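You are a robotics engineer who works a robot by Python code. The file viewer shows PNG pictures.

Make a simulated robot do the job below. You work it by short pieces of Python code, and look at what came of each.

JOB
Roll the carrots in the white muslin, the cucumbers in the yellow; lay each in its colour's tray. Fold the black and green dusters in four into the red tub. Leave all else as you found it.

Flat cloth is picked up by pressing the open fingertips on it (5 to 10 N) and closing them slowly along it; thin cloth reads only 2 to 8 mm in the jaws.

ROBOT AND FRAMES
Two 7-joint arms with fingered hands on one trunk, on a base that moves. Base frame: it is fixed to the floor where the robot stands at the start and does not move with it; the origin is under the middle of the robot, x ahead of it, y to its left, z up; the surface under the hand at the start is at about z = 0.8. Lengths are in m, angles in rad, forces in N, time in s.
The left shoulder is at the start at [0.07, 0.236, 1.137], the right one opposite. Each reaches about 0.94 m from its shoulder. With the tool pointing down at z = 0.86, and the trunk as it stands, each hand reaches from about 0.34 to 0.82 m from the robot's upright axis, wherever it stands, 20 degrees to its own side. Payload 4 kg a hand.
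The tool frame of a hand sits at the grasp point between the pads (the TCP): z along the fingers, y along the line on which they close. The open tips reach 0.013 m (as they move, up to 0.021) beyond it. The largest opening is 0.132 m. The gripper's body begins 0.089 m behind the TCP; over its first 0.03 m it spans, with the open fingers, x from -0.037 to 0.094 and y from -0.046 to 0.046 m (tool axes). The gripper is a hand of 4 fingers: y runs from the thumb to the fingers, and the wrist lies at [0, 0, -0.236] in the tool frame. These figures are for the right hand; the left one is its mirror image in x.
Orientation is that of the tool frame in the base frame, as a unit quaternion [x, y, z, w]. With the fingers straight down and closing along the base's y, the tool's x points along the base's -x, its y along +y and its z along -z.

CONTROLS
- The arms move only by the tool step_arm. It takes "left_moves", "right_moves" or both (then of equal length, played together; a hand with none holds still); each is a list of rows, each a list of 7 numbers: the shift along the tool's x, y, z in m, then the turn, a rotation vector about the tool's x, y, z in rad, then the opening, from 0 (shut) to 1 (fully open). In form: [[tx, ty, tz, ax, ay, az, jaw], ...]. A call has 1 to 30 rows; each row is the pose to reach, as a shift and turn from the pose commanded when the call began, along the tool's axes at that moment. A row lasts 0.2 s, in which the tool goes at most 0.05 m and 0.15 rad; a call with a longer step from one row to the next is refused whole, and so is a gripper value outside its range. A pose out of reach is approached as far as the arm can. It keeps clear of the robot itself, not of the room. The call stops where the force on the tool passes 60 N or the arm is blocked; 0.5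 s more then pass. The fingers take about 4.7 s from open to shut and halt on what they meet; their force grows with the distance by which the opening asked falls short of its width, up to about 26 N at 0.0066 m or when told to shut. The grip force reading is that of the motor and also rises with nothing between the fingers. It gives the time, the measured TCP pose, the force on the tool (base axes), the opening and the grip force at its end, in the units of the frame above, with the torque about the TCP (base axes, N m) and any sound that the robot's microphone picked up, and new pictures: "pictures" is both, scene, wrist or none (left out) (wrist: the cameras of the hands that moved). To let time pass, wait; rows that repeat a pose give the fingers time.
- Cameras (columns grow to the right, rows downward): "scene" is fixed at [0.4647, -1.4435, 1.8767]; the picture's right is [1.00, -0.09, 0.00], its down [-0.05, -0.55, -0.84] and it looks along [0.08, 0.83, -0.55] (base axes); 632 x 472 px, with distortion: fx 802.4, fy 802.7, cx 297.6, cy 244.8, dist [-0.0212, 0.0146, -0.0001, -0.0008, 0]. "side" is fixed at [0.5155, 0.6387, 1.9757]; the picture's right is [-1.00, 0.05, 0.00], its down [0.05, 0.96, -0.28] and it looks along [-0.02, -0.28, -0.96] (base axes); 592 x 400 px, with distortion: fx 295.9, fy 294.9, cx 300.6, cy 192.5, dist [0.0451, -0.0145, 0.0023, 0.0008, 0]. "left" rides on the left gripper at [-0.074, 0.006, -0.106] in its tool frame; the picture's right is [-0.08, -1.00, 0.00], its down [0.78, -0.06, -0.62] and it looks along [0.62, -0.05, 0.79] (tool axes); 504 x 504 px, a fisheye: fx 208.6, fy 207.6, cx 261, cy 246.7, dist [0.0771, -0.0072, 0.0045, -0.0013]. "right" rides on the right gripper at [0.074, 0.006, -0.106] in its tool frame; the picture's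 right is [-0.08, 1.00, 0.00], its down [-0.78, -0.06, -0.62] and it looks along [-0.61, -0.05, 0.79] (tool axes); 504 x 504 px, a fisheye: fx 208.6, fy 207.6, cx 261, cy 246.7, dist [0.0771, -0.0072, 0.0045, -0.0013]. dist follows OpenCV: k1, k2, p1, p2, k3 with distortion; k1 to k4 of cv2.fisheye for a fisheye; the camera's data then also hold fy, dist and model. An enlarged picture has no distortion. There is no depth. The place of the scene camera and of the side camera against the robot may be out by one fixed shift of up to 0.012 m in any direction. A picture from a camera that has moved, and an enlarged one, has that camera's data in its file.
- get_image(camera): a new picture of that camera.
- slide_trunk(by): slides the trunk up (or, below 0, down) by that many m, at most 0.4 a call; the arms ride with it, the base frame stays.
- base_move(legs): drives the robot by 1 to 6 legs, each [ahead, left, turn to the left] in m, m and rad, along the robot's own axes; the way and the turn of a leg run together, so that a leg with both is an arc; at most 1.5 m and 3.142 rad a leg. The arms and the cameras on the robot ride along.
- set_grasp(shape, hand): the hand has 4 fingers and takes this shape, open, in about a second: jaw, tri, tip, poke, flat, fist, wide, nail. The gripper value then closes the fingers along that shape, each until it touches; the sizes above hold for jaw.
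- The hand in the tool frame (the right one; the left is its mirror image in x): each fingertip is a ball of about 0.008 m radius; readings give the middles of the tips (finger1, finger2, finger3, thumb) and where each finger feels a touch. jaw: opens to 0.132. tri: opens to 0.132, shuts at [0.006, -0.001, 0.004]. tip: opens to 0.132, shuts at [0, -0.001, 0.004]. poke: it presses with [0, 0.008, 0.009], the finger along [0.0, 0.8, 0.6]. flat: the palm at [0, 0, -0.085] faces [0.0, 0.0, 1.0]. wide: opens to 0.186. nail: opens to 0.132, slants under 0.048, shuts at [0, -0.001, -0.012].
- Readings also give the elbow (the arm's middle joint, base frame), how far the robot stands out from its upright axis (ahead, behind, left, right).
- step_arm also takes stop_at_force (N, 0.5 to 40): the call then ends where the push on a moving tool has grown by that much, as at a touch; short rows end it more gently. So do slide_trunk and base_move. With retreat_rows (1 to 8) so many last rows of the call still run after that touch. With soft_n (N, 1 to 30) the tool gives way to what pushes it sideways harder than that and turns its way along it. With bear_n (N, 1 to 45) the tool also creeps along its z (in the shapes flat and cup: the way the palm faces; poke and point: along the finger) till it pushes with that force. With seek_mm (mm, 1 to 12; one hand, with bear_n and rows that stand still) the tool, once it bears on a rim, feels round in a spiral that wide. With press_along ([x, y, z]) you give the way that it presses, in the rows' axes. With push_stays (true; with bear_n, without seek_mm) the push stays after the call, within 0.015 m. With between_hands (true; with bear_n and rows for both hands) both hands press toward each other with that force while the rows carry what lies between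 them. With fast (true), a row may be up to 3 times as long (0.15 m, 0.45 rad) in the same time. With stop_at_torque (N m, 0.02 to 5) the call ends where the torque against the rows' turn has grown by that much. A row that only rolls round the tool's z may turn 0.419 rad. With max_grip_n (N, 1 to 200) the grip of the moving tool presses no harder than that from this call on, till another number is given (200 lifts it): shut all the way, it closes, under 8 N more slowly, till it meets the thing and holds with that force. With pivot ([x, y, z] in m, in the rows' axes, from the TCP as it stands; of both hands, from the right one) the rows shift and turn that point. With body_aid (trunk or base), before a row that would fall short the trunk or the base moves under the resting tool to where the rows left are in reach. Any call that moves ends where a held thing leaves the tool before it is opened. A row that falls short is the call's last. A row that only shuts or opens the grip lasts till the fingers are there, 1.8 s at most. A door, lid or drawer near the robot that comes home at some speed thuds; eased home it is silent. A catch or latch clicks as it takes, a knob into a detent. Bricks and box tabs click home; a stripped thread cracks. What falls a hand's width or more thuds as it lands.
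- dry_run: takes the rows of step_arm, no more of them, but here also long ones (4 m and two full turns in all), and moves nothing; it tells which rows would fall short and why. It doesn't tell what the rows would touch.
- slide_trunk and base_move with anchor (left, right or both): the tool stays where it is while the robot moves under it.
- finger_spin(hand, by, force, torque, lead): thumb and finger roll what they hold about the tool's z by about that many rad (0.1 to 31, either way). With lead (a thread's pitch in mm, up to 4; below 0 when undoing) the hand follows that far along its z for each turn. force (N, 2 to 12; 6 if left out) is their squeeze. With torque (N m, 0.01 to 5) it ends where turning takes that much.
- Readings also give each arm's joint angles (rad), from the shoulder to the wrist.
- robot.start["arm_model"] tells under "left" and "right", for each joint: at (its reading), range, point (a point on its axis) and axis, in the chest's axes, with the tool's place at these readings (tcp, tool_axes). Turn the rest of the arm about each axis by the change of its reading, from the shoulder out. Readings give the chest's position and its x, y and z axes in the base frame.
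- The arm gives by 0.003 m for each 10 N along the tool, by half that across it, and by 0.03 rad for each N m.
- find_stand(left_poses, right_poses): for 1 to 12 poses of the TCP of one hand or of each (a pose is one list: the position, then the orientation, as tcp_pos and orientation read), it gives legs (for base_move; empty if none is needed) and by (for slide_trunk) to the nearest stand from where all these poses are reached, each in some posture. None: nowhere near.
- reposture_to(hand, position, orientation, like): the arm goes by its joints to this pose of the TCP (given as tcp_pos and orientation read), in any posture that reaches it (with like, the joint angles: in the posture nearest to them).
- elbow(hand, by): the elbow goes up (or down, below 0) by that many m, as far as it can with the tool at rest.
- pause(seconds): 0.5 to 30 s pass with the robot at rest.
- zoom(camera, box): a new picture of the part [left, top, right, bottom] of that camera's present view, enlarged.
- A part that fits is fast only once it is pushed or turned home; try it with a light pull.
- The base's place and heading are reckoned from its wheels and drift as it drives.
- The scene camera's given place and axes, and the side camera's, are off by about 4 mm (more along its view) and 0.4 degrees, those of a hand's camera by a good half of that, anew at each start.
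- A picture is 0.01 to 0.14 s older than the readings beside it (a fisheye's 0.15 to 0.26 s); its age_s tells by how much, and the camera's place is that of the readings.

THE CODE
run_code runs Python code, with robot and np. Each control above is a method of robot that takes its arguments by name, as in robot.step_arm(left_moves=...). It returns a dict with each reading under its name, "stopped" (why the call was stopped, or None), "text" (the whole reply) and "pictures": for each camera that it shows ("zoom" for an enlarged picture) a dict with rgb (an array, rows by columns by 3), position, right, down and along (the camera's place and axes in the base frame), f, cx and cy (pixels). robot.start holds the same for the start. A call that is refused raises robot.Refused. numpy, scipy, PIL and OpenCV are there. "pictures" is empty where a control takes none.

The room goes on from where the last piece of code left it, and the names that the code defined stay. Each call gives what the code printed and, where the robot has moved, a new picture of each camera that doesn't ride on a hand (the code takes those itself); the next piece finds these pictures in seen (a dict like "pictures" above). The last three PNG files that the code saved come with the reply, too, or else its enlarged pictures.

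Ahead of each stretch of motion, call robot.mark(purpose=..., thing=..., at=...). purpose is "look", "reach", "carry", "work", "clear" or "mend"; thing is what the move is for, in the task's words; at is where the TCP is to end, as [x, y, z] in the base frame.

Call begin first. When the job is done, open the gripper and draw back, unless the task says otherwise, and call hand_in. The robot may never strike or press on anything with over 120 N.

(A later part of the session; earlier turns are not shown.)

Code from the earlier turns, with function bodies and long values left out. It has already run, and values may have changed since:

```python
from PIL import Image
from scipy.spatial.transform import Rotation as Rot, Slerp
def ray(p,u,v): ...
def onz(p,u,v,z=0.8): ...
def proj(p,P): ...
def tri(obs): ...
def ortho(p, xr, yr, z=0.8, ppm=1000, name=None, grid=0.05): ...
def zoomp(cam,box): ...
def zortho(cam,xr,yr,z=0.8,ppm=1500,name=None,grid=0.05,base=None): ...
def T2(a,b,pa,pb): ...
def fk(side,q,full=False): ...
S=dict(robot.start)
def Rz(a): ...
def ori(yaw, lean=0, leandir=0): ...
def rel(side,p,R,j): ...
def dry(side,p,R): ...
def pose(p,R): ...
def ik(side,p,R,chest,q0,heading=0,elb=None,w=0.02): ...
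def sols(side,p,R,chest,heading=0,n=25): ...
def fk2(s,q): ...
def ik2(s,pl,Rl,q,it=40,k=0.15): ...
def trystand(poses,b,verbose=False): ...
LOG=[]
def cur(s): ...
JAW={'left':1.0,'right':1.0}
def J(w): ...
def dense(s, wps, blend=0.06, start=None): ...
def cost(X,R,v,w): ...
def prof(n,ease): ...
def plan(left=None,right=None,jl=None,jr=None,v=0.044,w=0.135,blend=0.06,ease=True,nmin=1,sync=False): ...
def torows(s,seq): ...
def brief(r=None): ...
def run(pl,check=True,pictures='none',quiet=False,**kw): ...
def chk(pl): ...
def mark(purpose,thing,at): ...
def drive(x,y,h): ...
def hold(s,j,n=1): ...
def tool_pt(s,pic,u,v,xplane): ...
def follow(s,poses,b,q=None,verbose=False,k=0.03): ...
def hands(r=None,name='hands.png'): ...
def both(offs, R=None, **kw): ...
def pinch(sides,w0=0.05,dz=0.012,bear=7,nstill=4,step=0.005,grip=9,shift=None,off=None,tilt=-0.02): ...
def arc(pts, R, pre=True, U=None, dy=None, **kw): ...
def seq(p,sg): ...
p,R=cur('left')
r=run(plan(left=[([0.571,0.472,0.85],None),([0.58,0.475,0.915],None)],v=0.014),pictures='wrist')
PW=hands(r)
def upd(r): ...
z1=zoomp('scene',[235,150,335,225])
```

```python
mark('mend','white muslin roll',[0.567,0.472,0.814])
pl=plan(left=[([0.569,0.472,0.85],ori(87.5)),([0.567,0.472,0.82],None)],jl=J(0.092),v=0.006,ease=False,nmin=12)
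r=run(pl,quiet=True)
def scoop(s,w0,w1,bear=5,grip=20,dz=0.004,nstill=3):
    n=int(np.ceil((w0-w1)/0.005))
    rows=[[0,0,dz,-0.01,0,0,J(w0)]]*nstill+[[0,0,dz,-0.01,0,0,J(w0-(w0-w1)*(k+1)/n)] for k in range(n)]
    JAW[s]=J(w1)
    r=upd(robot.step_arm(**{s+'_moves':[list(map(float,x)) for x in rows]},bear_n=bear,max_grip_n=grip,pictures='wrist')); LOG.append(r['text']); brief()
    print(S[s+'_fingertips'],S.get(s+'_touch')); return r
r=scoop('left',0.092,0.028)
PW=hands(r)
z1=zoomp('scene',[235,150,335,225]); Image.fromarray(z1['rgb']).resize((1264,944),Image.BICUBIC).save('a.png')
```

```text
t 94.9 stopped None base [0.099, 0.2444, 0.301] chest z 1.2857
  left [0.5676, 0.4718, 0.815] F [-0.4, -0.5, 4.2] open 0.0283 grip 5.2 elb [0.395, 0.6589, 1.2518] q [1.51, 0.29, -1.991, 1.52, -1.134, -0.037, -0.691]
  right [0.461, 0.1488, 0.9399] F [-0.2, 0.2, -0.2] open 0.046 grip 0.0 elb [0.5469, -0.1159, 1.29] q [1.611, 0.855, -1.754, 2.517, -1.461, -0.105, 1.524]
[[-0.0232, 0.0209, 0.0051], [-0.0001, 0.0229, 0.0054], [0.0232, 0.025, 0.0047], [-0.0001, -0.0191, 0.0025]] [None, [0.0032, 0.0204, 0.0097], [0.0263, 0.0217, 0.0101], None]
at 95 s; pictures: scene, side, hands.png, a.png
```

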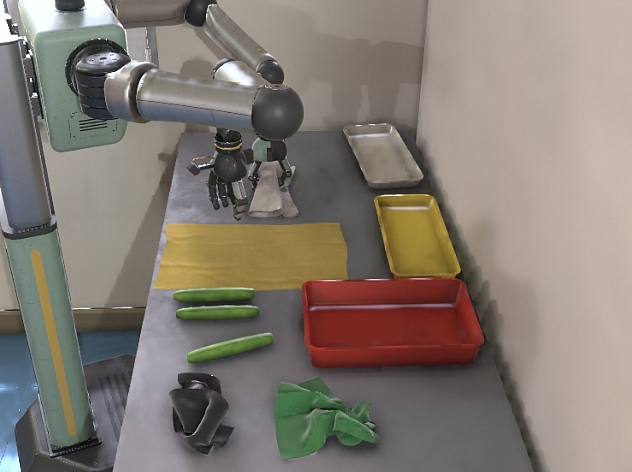

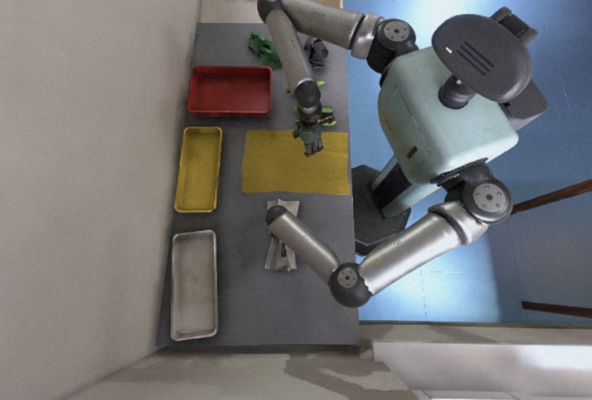

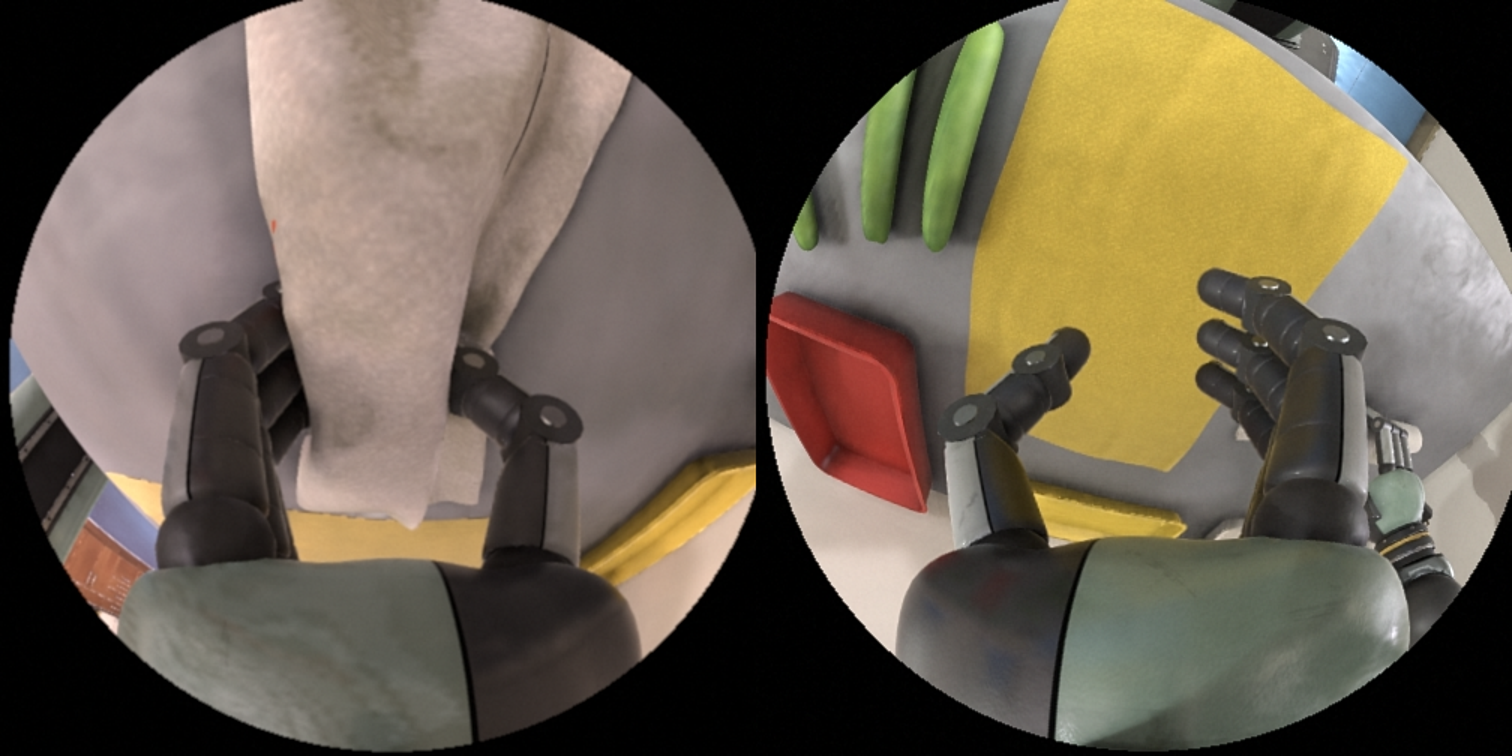

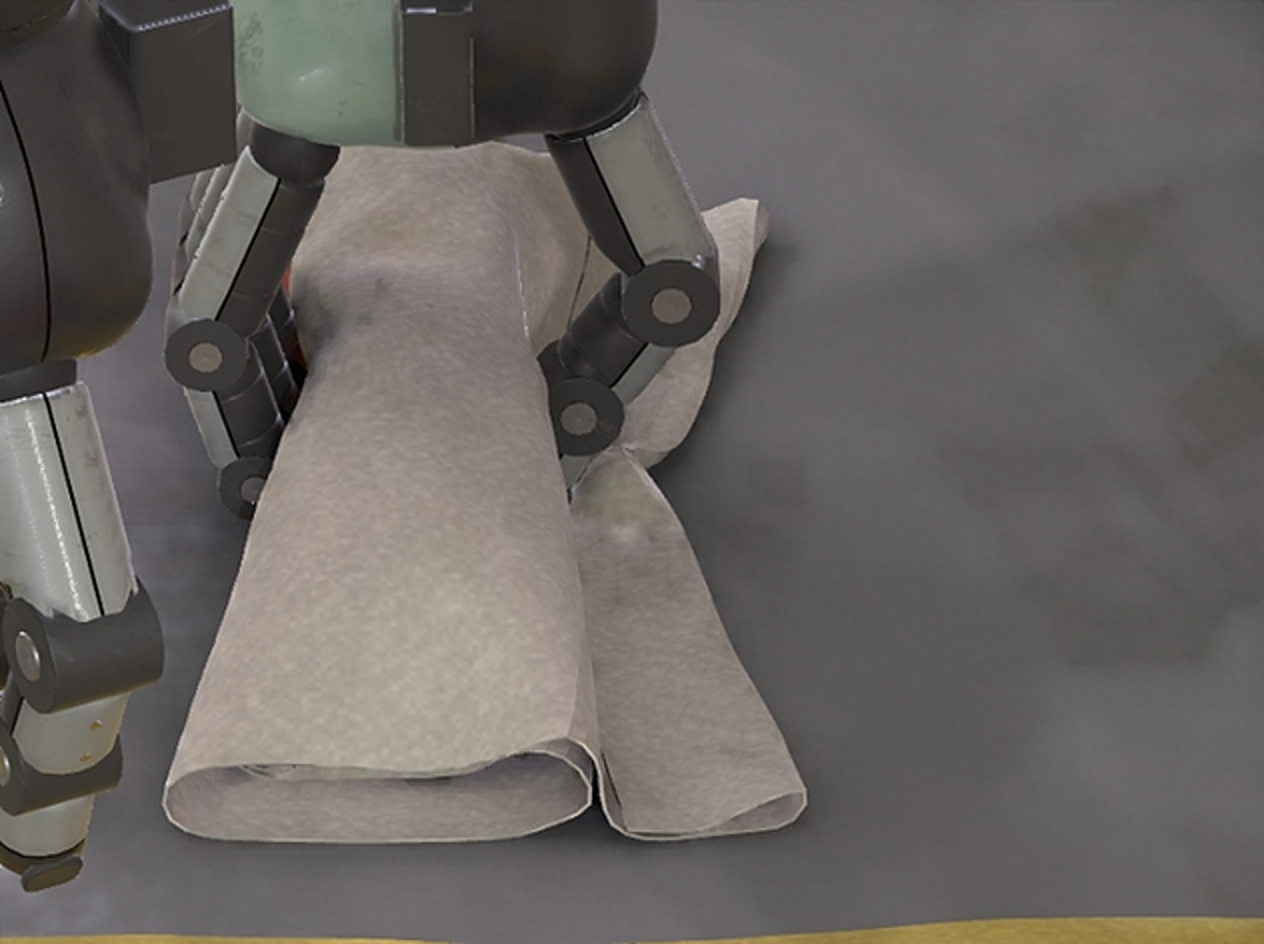

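```python
p,R=cur('left')
mark('carry','white muslin roll',[0.58,0.475,0.915])
r=run({'left':[(p,R,J(0.022)),(p,R,J(0.016)),(p,R,J(0.012))]},max_grip_n=14,check=False)
print(S['left_fingertips'],S.get('left_touch'))
r=run(plan(left=[([0.569,0.472,0.85],None),([0.578,0.475,0.91],None)],v=0.014),pictures='wrist')
print(S['left_fingertips'],S.get('left_touch'))
PW=hands(r)
z1=zoomp('scene',[225,125,345,215]); Image.fromarray(z1['rgb']).resize((1264,944),Image.BICUBIC).save('a.png')
```

```text
t 96.2 stopped None base [0.099, 0.2445, 0.301] chest z 1.2857
  left [0.5678, 0.4719, 0.815] F [0.1, -0.4, 3.9] open 0.0268 grip 14.4 elb [0.394, 0.6601, 1.2519] q [1.51, 0.291, -1.991, 1.522, -1.133, -0.04, -0.691]
  right [0.4611, 0.1488, 0.94] F [-0.2, 0.4, -0.3] open 0.046 grip 0.2 elb [0.5469, -0.1159, 1.29] q [1.611, 0.855, -1.754, 2.519, -1.461, -0.105, 1.524]
[[-0.0232, 0.0209, 0.0051], [-0.0001, 0.0218, 0.0048], [0.0232, 0.0228, 0.0039], [0.0003, -0.0186, 0.0017]] [None, [0.0026, 0.0183, 0.0075], [0.0247, 0.0175, 0.0069], [-0.0023, -0.0096, -0.0001]]
t 98.5 stopped None base [0.099, 0.2445, 0.301] chest z 1.2847
  left [0.5779, 0.4747, 0.9083] F [-0.3, -0.1, -2.2] open 0.0266 grip 13.6 elb [0.3902, 0.6659, 1.3202] q [1.709, 0.314, -1.967, 1.623, -1.215, 0.113, -0.614]
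  right [0.4613, 0.1491, 0.9399] F [-0.1, 0.3, -0.4] open 0.046 grip 0.1 elb [0.5469, -0.1159, 1.29] q [1.613, 0.855, -1.752, 2.52, -1.461, -0.101, 1.525]
[[-0.0232, 0.0209, 0.0051], [-0.0001, 0.0218, 0.0048], [0.0231, 0.0216, 0.0042], [0.0003, -0.0186, 0.0017]] [None, None, [0.0233, 0.0156, 0.0014], [-0.0013, -0.0099, 0.0003]]
at 99 s; pictures: scene, side, hands.png, a.png
```

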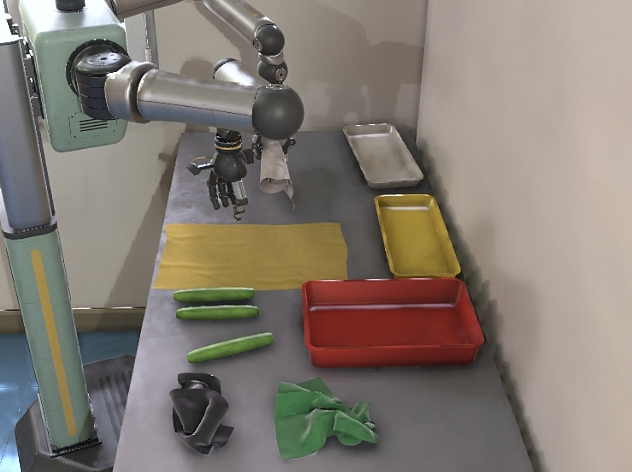

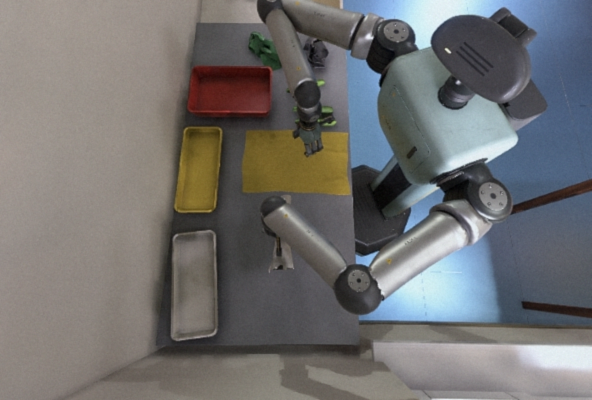

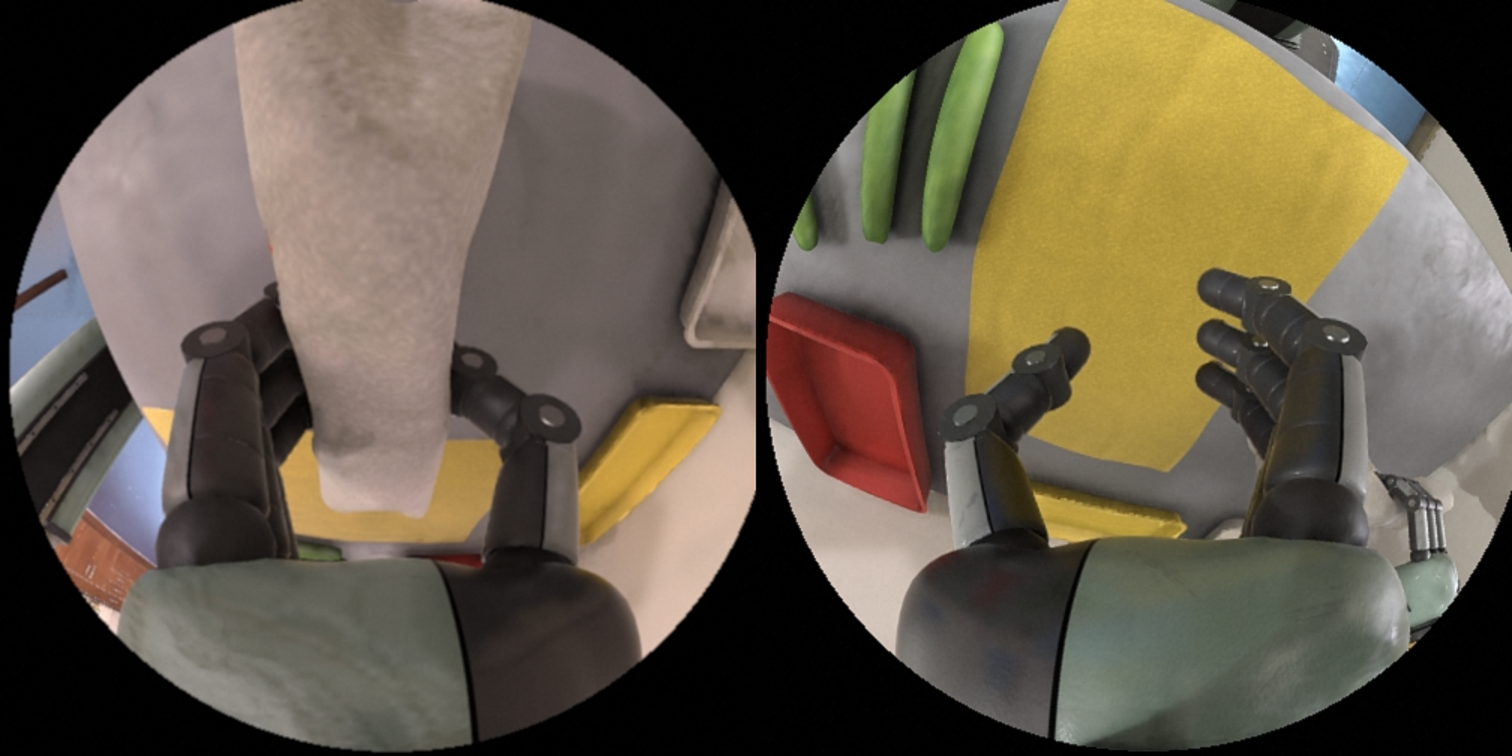

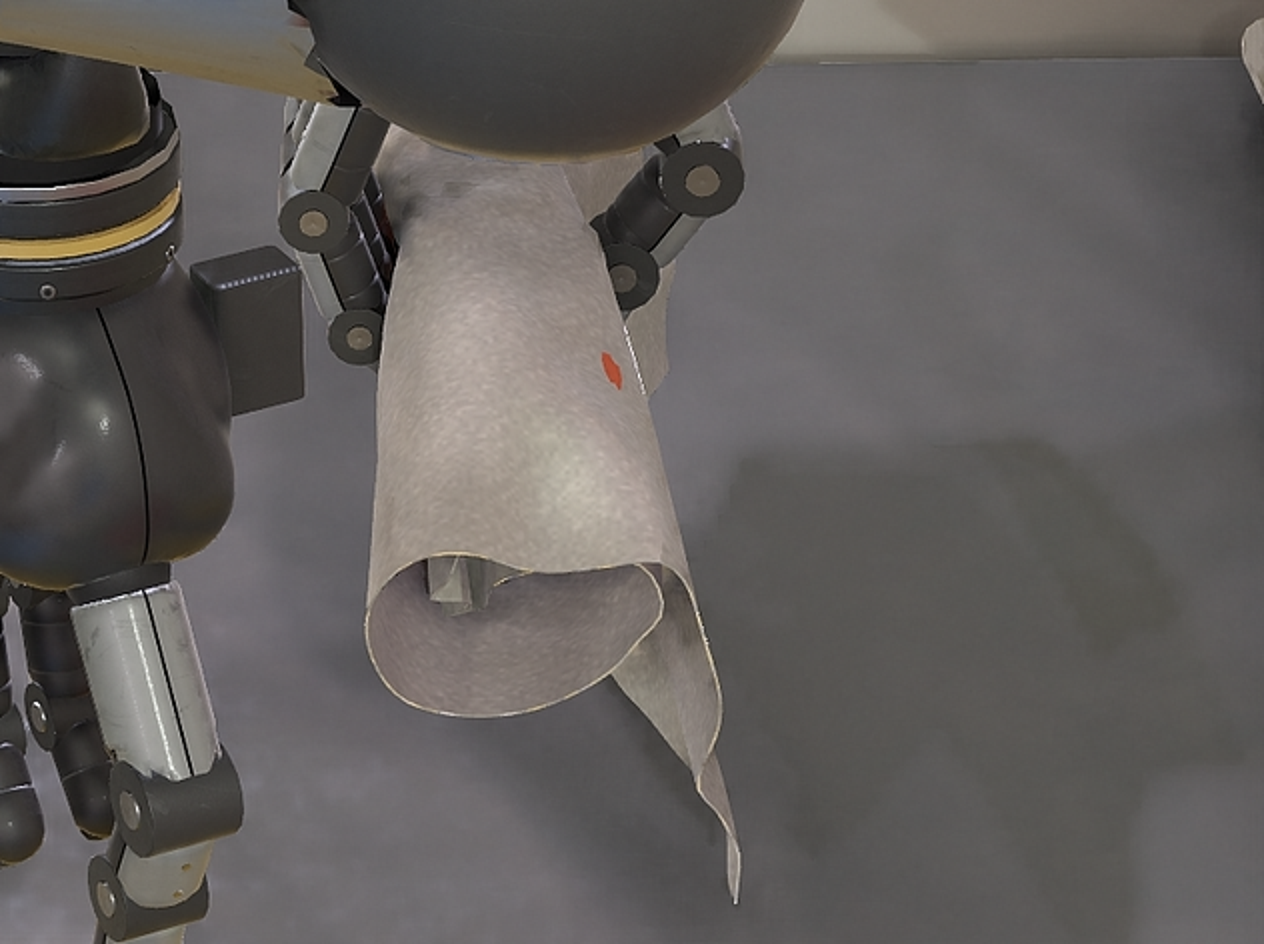

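```python
def drive(x,y,h,**kw):
    bx,by,bh=S['robot x, y, heading']; dh=np.radians(h)-bh
    d=Rot.from_euler('z',-bh).apply([x-bx,y-by,0])[:2]
    if abs(dh)>1e-3:
        M=np.array([[np.sin(dh),-(1-np.cos(dh))],[1-np.cos(dh),np.sin(dh)]])/dh; d=np.linalg.solve(M,d)
    r=upd(robot.base_move(legs=[[float(d[0]),float(d[1]),float(dh)]],**kw)); LOG.append(r['text']); brief(); return r
b=(0.18,0.2,1.286,-8)
follow('left',[([0.578,0.475,0.908],ori(87.5)),([0.76,0.62,0.875],ori(92,3,0)),([0.903,0.635,0.82],ori(93,6,0))],b,verbose=True)
mark('carry','white muslin roll',cur('left')[0])
r=drive(0.18,0.2,-8,anchor='left')
PW=hands()
```

```text
left [0.578 0.475 0.908] [ 1.825  1.225 -2.13   2.304 -1.274 -0.143 -0.442] 0.0 [0.467 0.719 1.308]
left [0.76  0.62  0.875] [ 1.694  1.136 -2.086  1.481 -1.13   0.065 -1.044] 0.0 [0.494 0.701 1.294]
left [0.903 0.635 0.82 ] [ 1.365  0.537 -2.148  0.337 -1.     0.543 -1.332] 0.0 [0.602 0.536 1.208]
t 104.2 stopped None base [0.177, 0.2002, -0.128] chest z 1.2863
  left [0.5772, 0.4767, 0.9081] F [0.1, -0.3, -1.8] open 0.0112 grip 1.9 elb [0.461, 0.7201, 1.3039] q [1.806, 1.23, -2.094, 2.299, -1.295, -0.129, -0.459]
  right [0.4679, -0.0397, 0.9399] F [0.2, 0.2, -0.4] open 0.046 grip 0.0 elb [0.433, -0.3171, 1.2902] q [1.607, 0.855, -1.756, 2.513, -1.459, -0.106, 1.52]
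at 104 s; pictures: scene, side, hands.png
```

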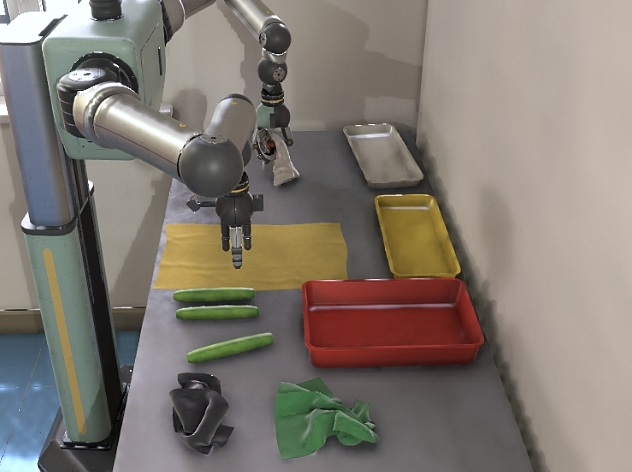

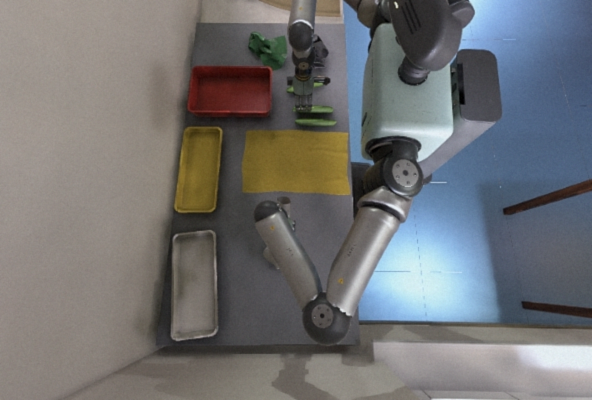

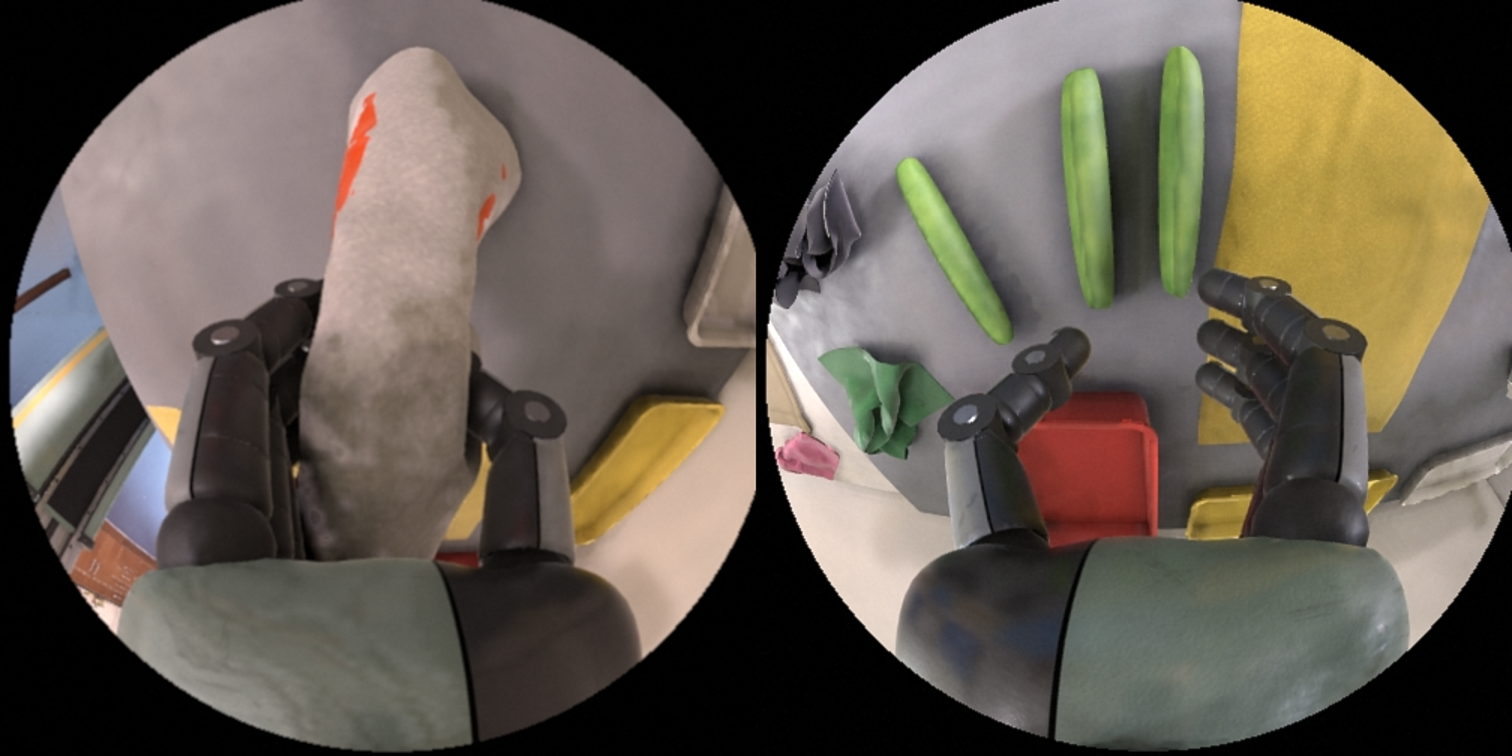

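```python
print(LOG[-1])
z1=zoomp('scene',[230,110,330,200]); Image.fromarray(z1['rgb']).resize((1264,944),Image.BICUBIC).save('a.png')
z2=zoomp('side',[235,180,335,280]); Image.fromarray(z2['rgb']).resize((1184,800),Image.BICUBIC).save('b.png')
```

```text
time: 104.2
left_tcp_pos: [0.5772, 0.4767, 0.9081]
left_orientation: [-0.69, 0.724, 0.004, -0.005]
left_ft_force: [0.1, -0.3, -1.8]
left_ft_torque: [0.0, 0.03, 0.01]
left_opening: 0.0112
left_gripper_force: 1.9
left_shape: jaw
left_fingertips: [[-0.0232, 0.0179, 0.0074], [0.0001, 0.0141, 0.0058], [0.0231, 0.0151, 0.0051], [0.0002, -0.0115, 0.0028]]
left_joint angles: [1.806, 1.23, -2.094, 2.299, -1.295, -0.129, -0.459]
left_elbow: [0.461, 0.7201, 1.3039]
right_tcp_pos: [0.4679, -0.0397, 0.9399]
right_orientation: [0.002, 1.0, 0.0, -0.004]
right_ft_force: [0.2, 0.2, -0.4]
right_ft_torque: [-0.03, 0.03, 0.0]
right_opening: 0.046
right_gripper_force: 0.0
right_shape: jaw
right_fingertips: [[0.0236, 0.031, 0.0047], [-0.0001, 0.031, 0.0052], [-0.023, 0.0313, 0.0047], [0.0001, -0.0316, 0.0025]]
right_joint angles: [1.607, 0.855, -1.756, 2.513, -1.459, -0.106, 1.52]
right_elbow: [0.433, -0.3171, 1.2902]
trunk travel left (down, up): [-0.766, 0.174]
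robot x, y, heading: [0.177, 0.2002, -0.128]
stands out: [0.43, 0.29, 0.63, 0.55]
chest position: [0.1814, 0.1994, 1.2863]
chest axes: [[0.9911, -0.133, -0.0028], [0.133, 0.9911, -0.0006], [0.0029, 0.0002, 1.0]]
at 107 s; pictures: a.png, b.png
```

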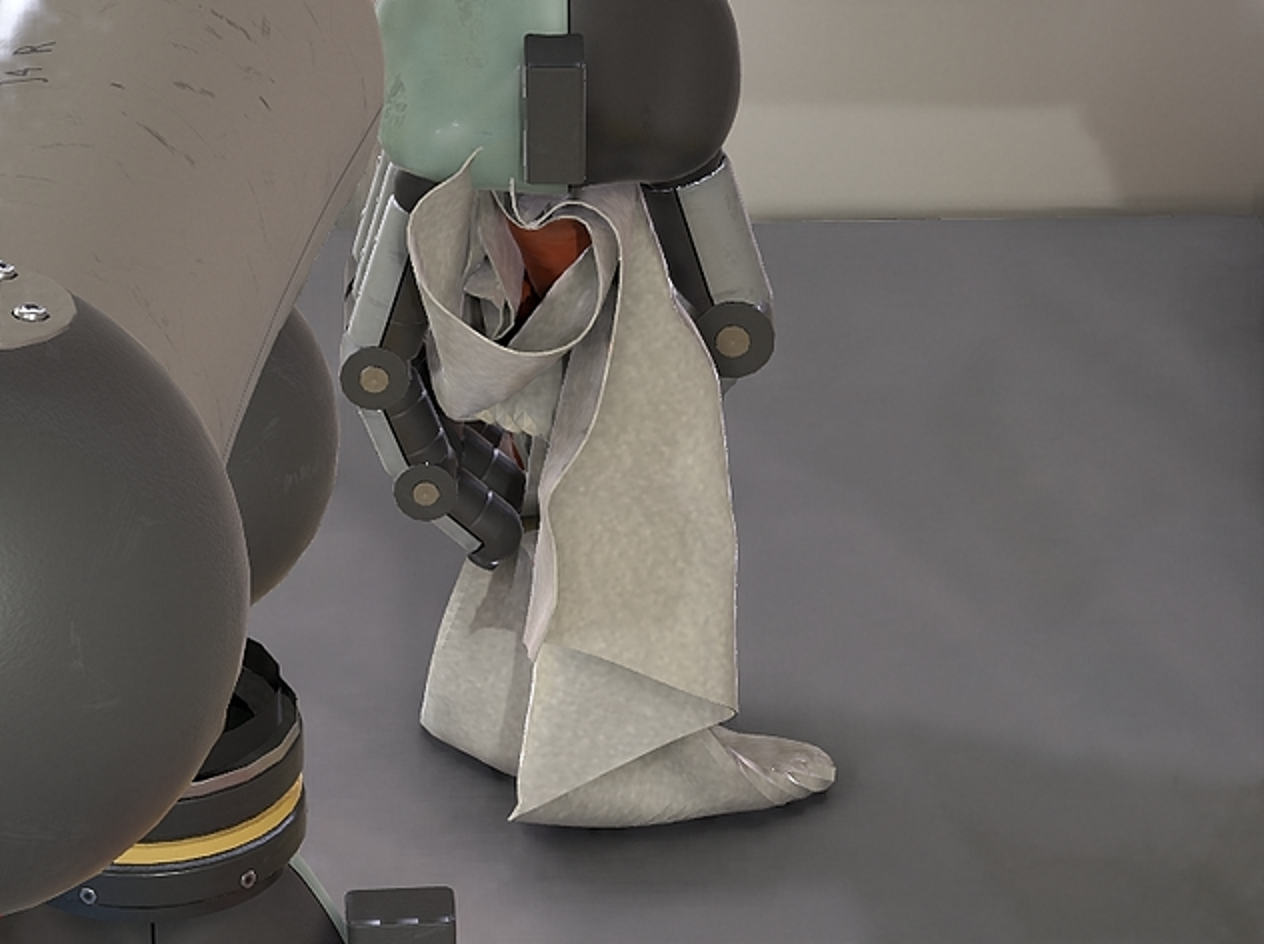

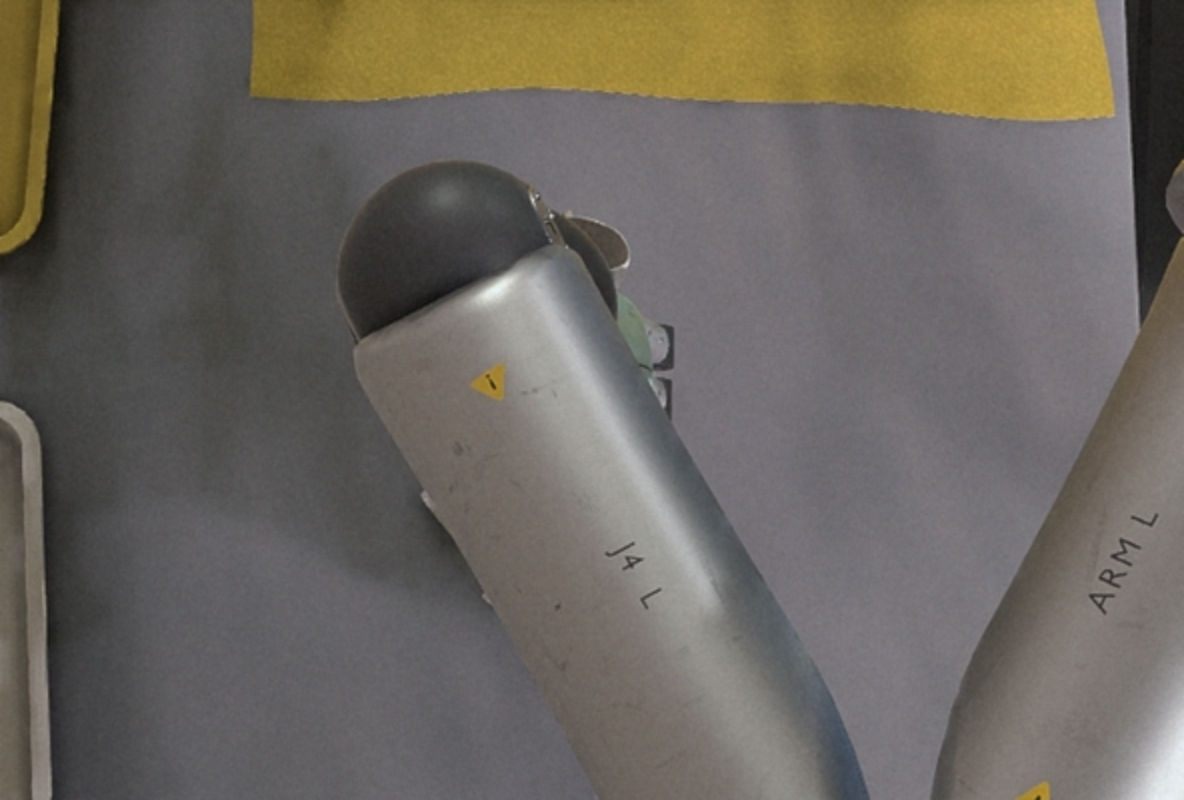

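```python
mark('mend','white muslin roll',[0.628,0.458,0.822])
r=run(plan(left=[([0.592,0.468,0.872],None),([0.62,0.46,0.838],None),([0.628,0.458,0.822],None)],v=0.016,blend=0.02),pictures='wrist')
PW=hands(r)
z1=zoomp('scene',[245,140,355,225]); Image.fromarray(z1['rgb']).resize((1264,944),Image.BICUBIC).save('a.png')
```

```text
t 109.5 stopped None base [0.177, 0.2002, -0.128] chest z 1.2863
  left [0.6277, 0.4568, 0.8215] F [-0.2, -0.1, -0.7] open 0.0097 grip 0.6 elb [0.5191, 0.676, 1.2772] q [1.609, 1.021, -2.15, 2.005, -1.063, -0.194, -0.559]
  right [0.4678, -0.04, 0.9398] F [0.1, 0.4, -0.3] open 0.046 grip 0.1 elb [0.433, -0.3171, 1.2902] q [1.607, 0.855, -1.756, 2.515, -1.459, -0.106, 1.52]
at 110 s; pictures: scene, side, hands.png, a.png
```

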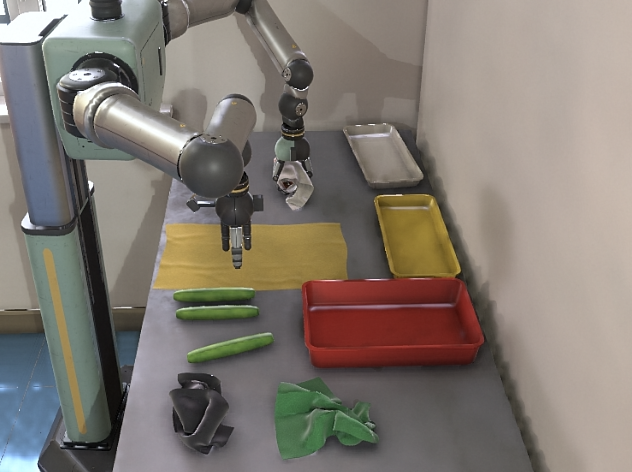

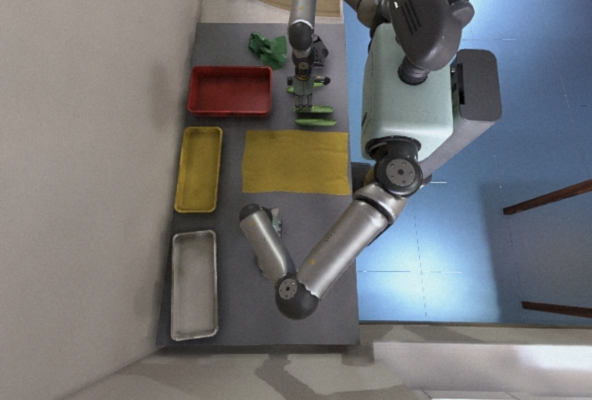

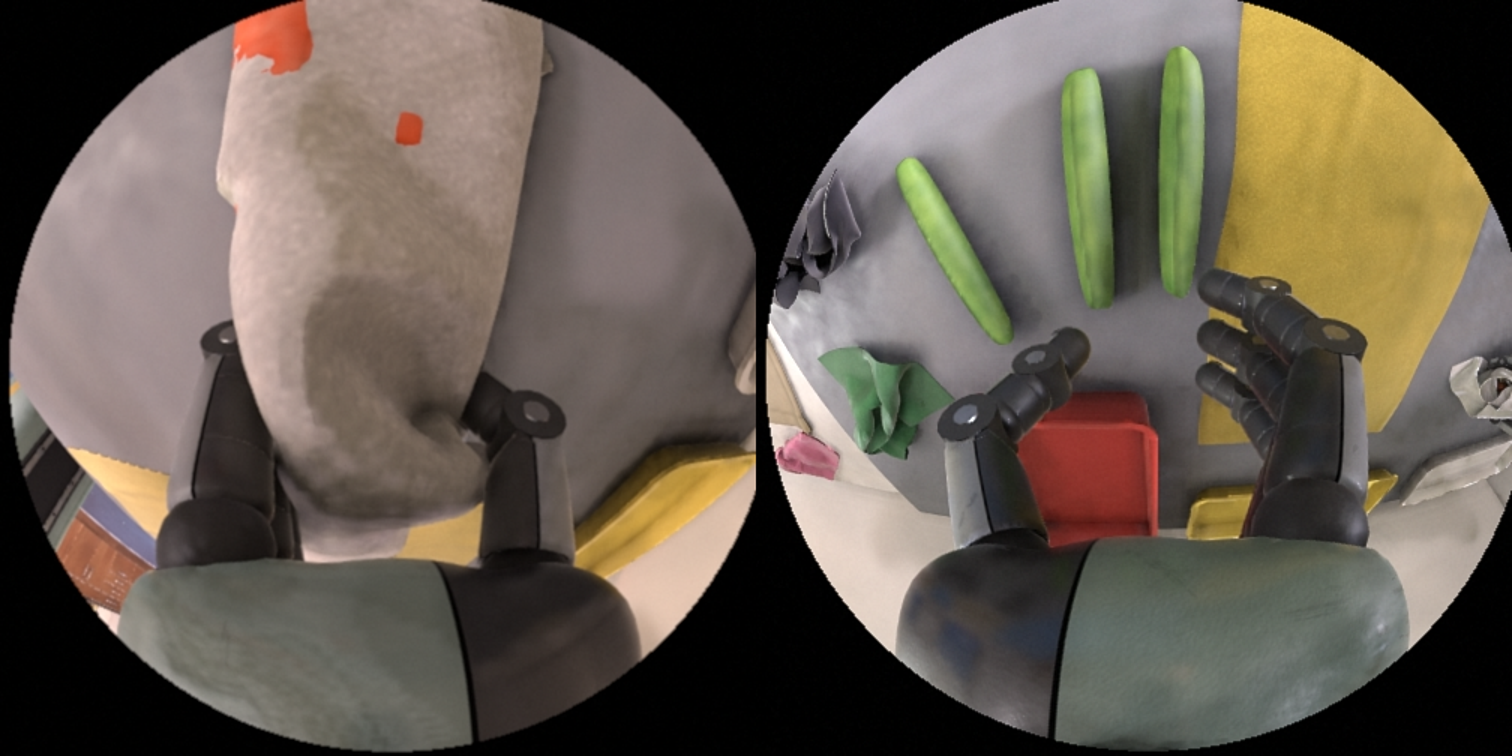

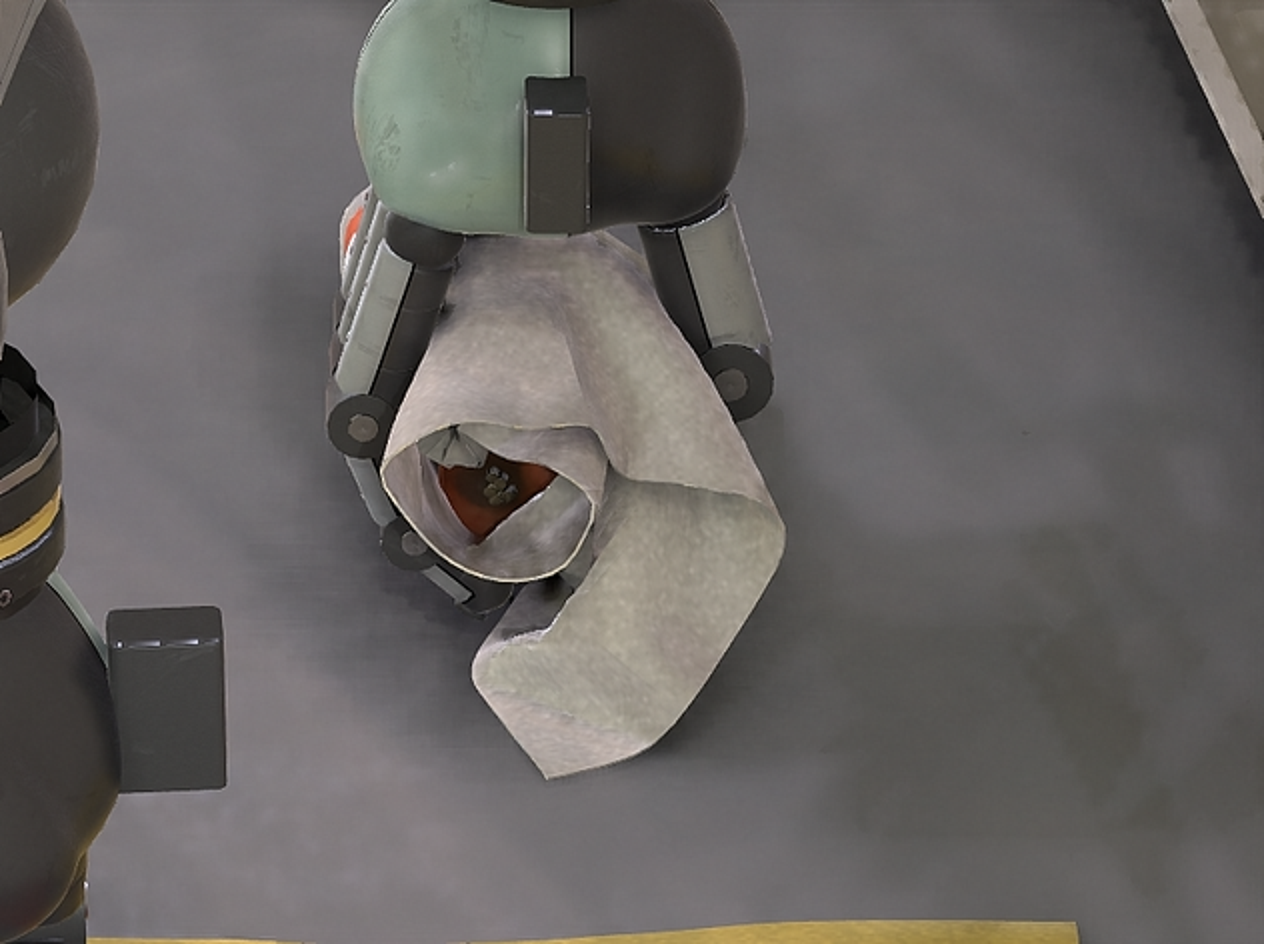

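```python
p,R=cur('left'); p=p.copy(); p[2]=0.819
mark('mend','white muslin roll',[0.628,0.475,0.90])
sq=[(p,R,J(0.012+0.0055*k)) for k in range(1,14)]
sq+=[(p+[0,0,0.012],R,J(0.088)),(p+[0,0,0.035],R,J(0.092)),(p+[0,0.005,0.062],R,J(0.095)),(p+[0,0.015,0.08],R,J(0.095))]
r=run({'left':sq},pictures='wrist')
PW=hands(r)
z1=zoomp('scene',[245,140,355,225]); Image.fromarray(z1['rgb']).resize((1264,944),Image.BICUBIC).save('a.png')
ortho(PW['left'],(0.52,0.74),(0.32,0.70),z=0.815,ppm=2500,grid=0.02,name='h_o.png');
```

```text
t 115.8 stopped None base [0.177, 0.2002, -0.128] chest z 1.2863
  left [0.628, 0.4717, 0.8999] F [-0.3, 0.1, 0.3] open 0.0931 grip 0.0 elb [0.4901, 0.7, 1.3059] q [1.77, 1.131, -2.072, 2.119, -1.255, -0.084, -0.534]
  right [0.4677, -0.0397, 0.9399] F [0.0, 0.0, -0.5] open 0.046 grip 0.1 elb [0.432, -0.3168, 1.29] q [1.607, 0.855, -1.756, 2.513, -1.459, -0.106, 1.52]
at 116 s; pictures: scene, side, hands.png, a.png, h_o.png
```

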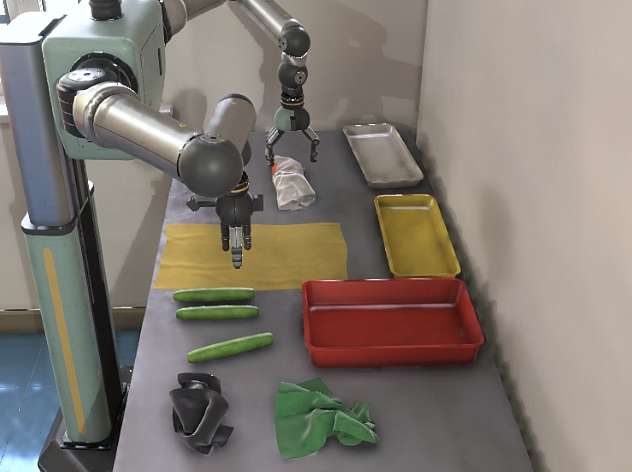

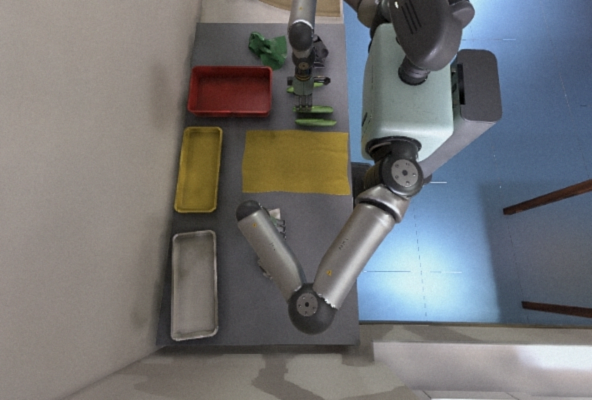

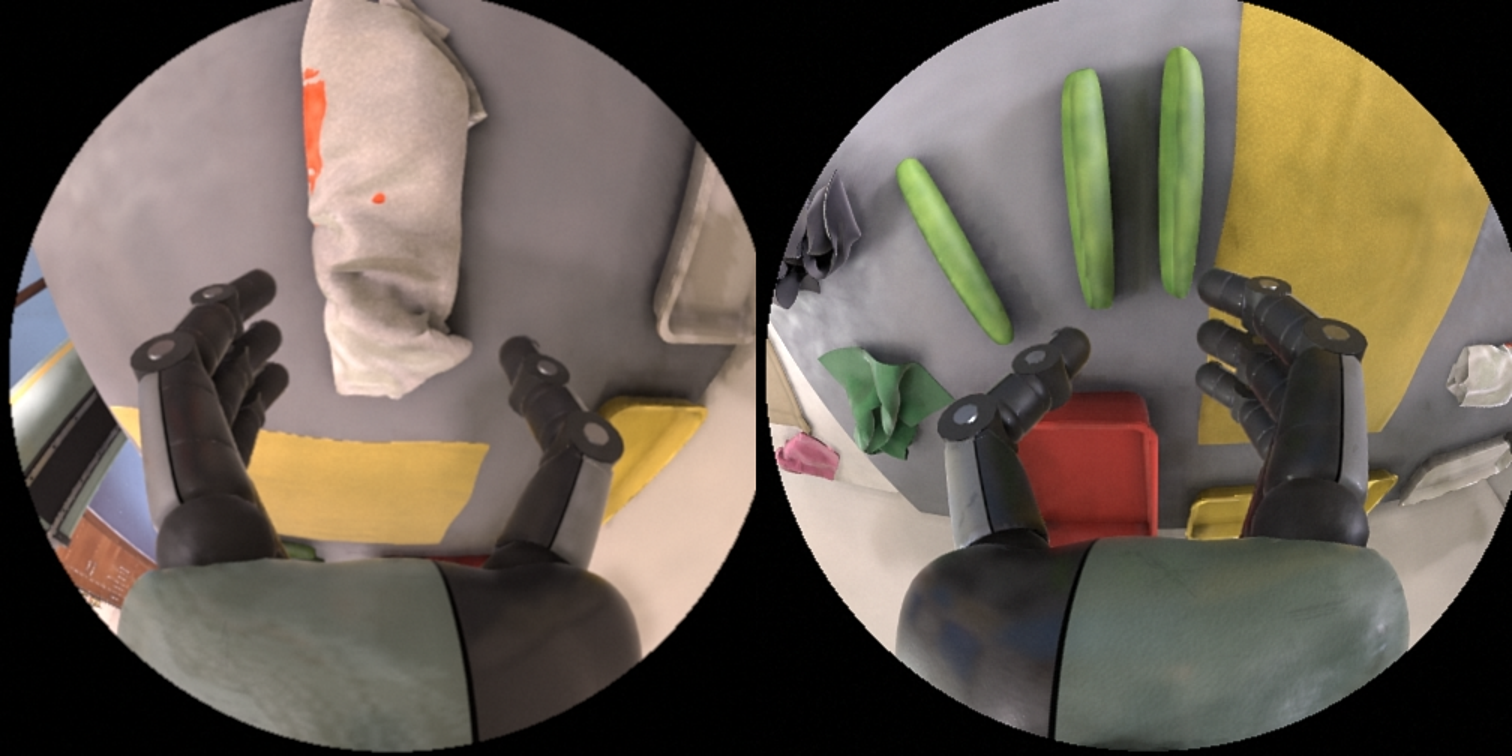

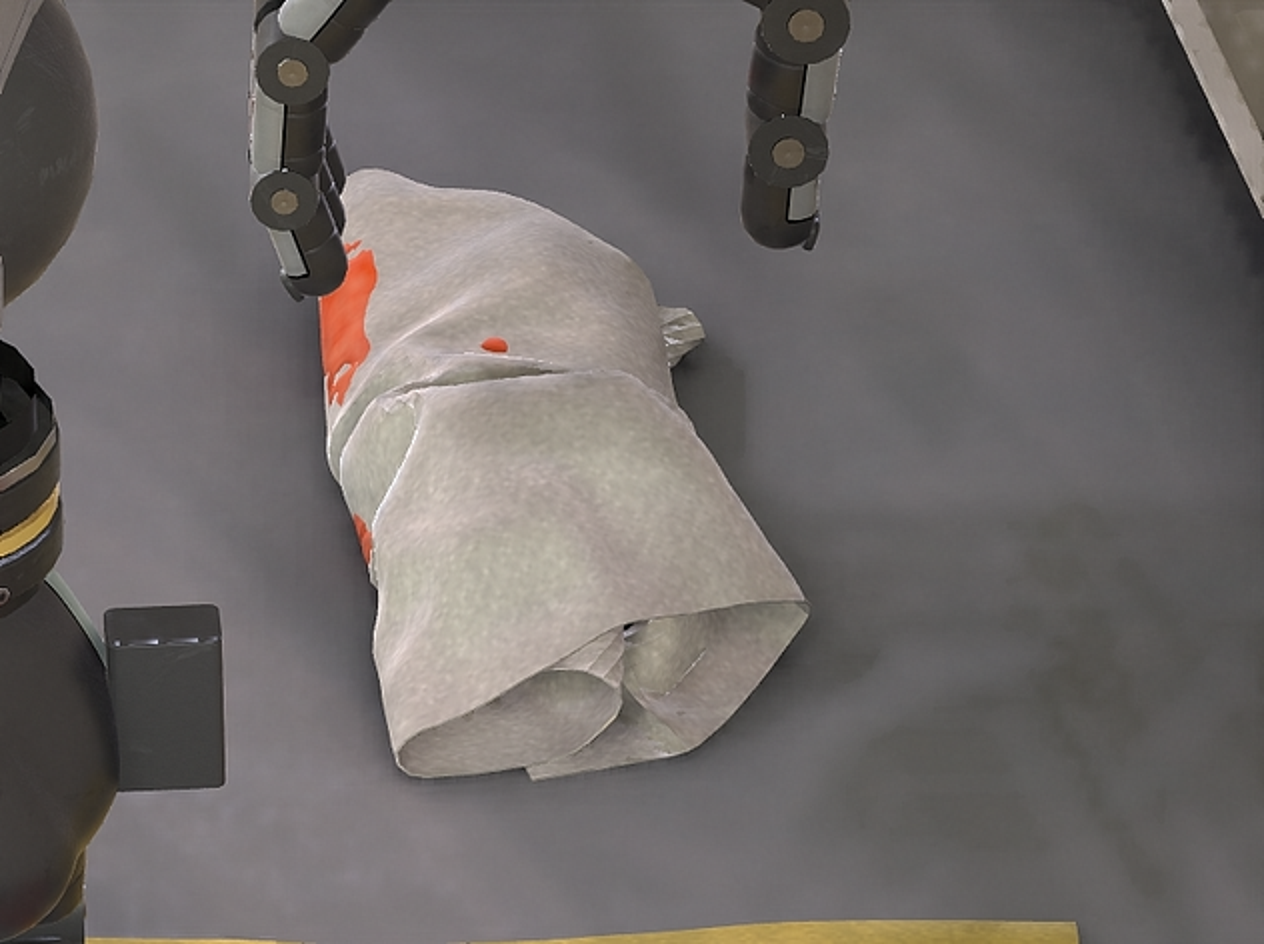

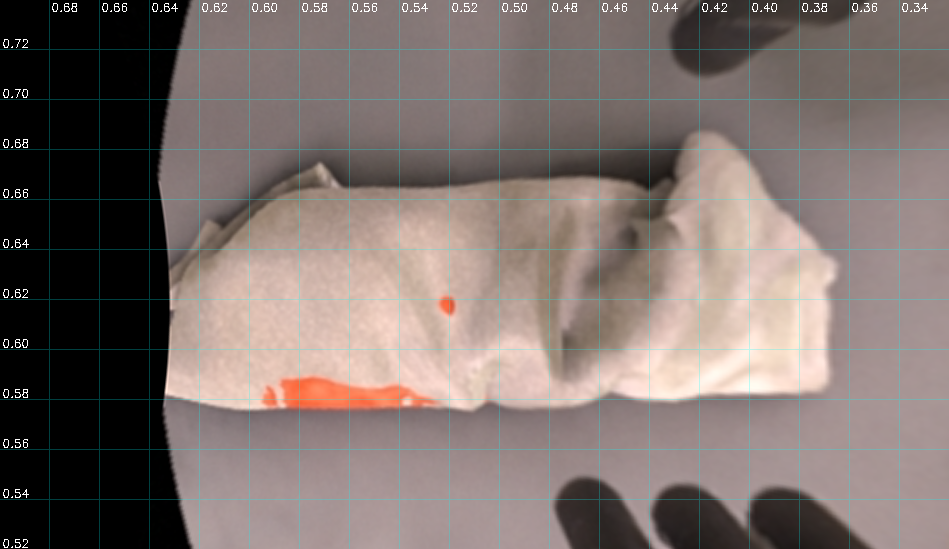

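```python
za=zoomp('left',[170,0,350,280]); zb_=zoomp('right',[440,210,504,290])
Image.fromarray(za['rgb']).resize((1008,1008),Image.BICUBIC).save('a.png')
Image.fromarray(zb_['rgb']).resize((1008,1008),Image.BICUBIC).save('b.png')
zl=PW['left']
for n,a,b in [('dot',(494,345),(379,198)),('patch top',(360,245),(311,72)),('patch low',(337,404),(313,192)),('tab',(700,325),(486,118)),('corner far',(808,603),(471,347)),('corner near',(400,765),(336,393))]:
    print(n,*tri([(z1,a[0]/2,a[1]/2),(zl,b[0]/1.5,b[1]/1.5)]))
```

```text
dot [0.618 0.523 0.829] [0.0008217388583512704, 0.0008217388583514642]
patch top [0.586 0.59  0.824] [0.002244112296630869, 0.002244112296631028]
patch low [0.579 0.525 0.813] [0.0008272162768447764, 0.0008272162768446335]
tab [0.675 0.571 0.807] [0.0015755345381438081, 0.0015755345381440722]
corner far [0.686 0.417 0.812] [0.0018033032274890853, 0.0018033032274891647]
corner near [0.581 0.36  0.805] [0.0003950304686996772, 0.0003950304686998857]
at 116 s; pictures: a.png, b.png
```

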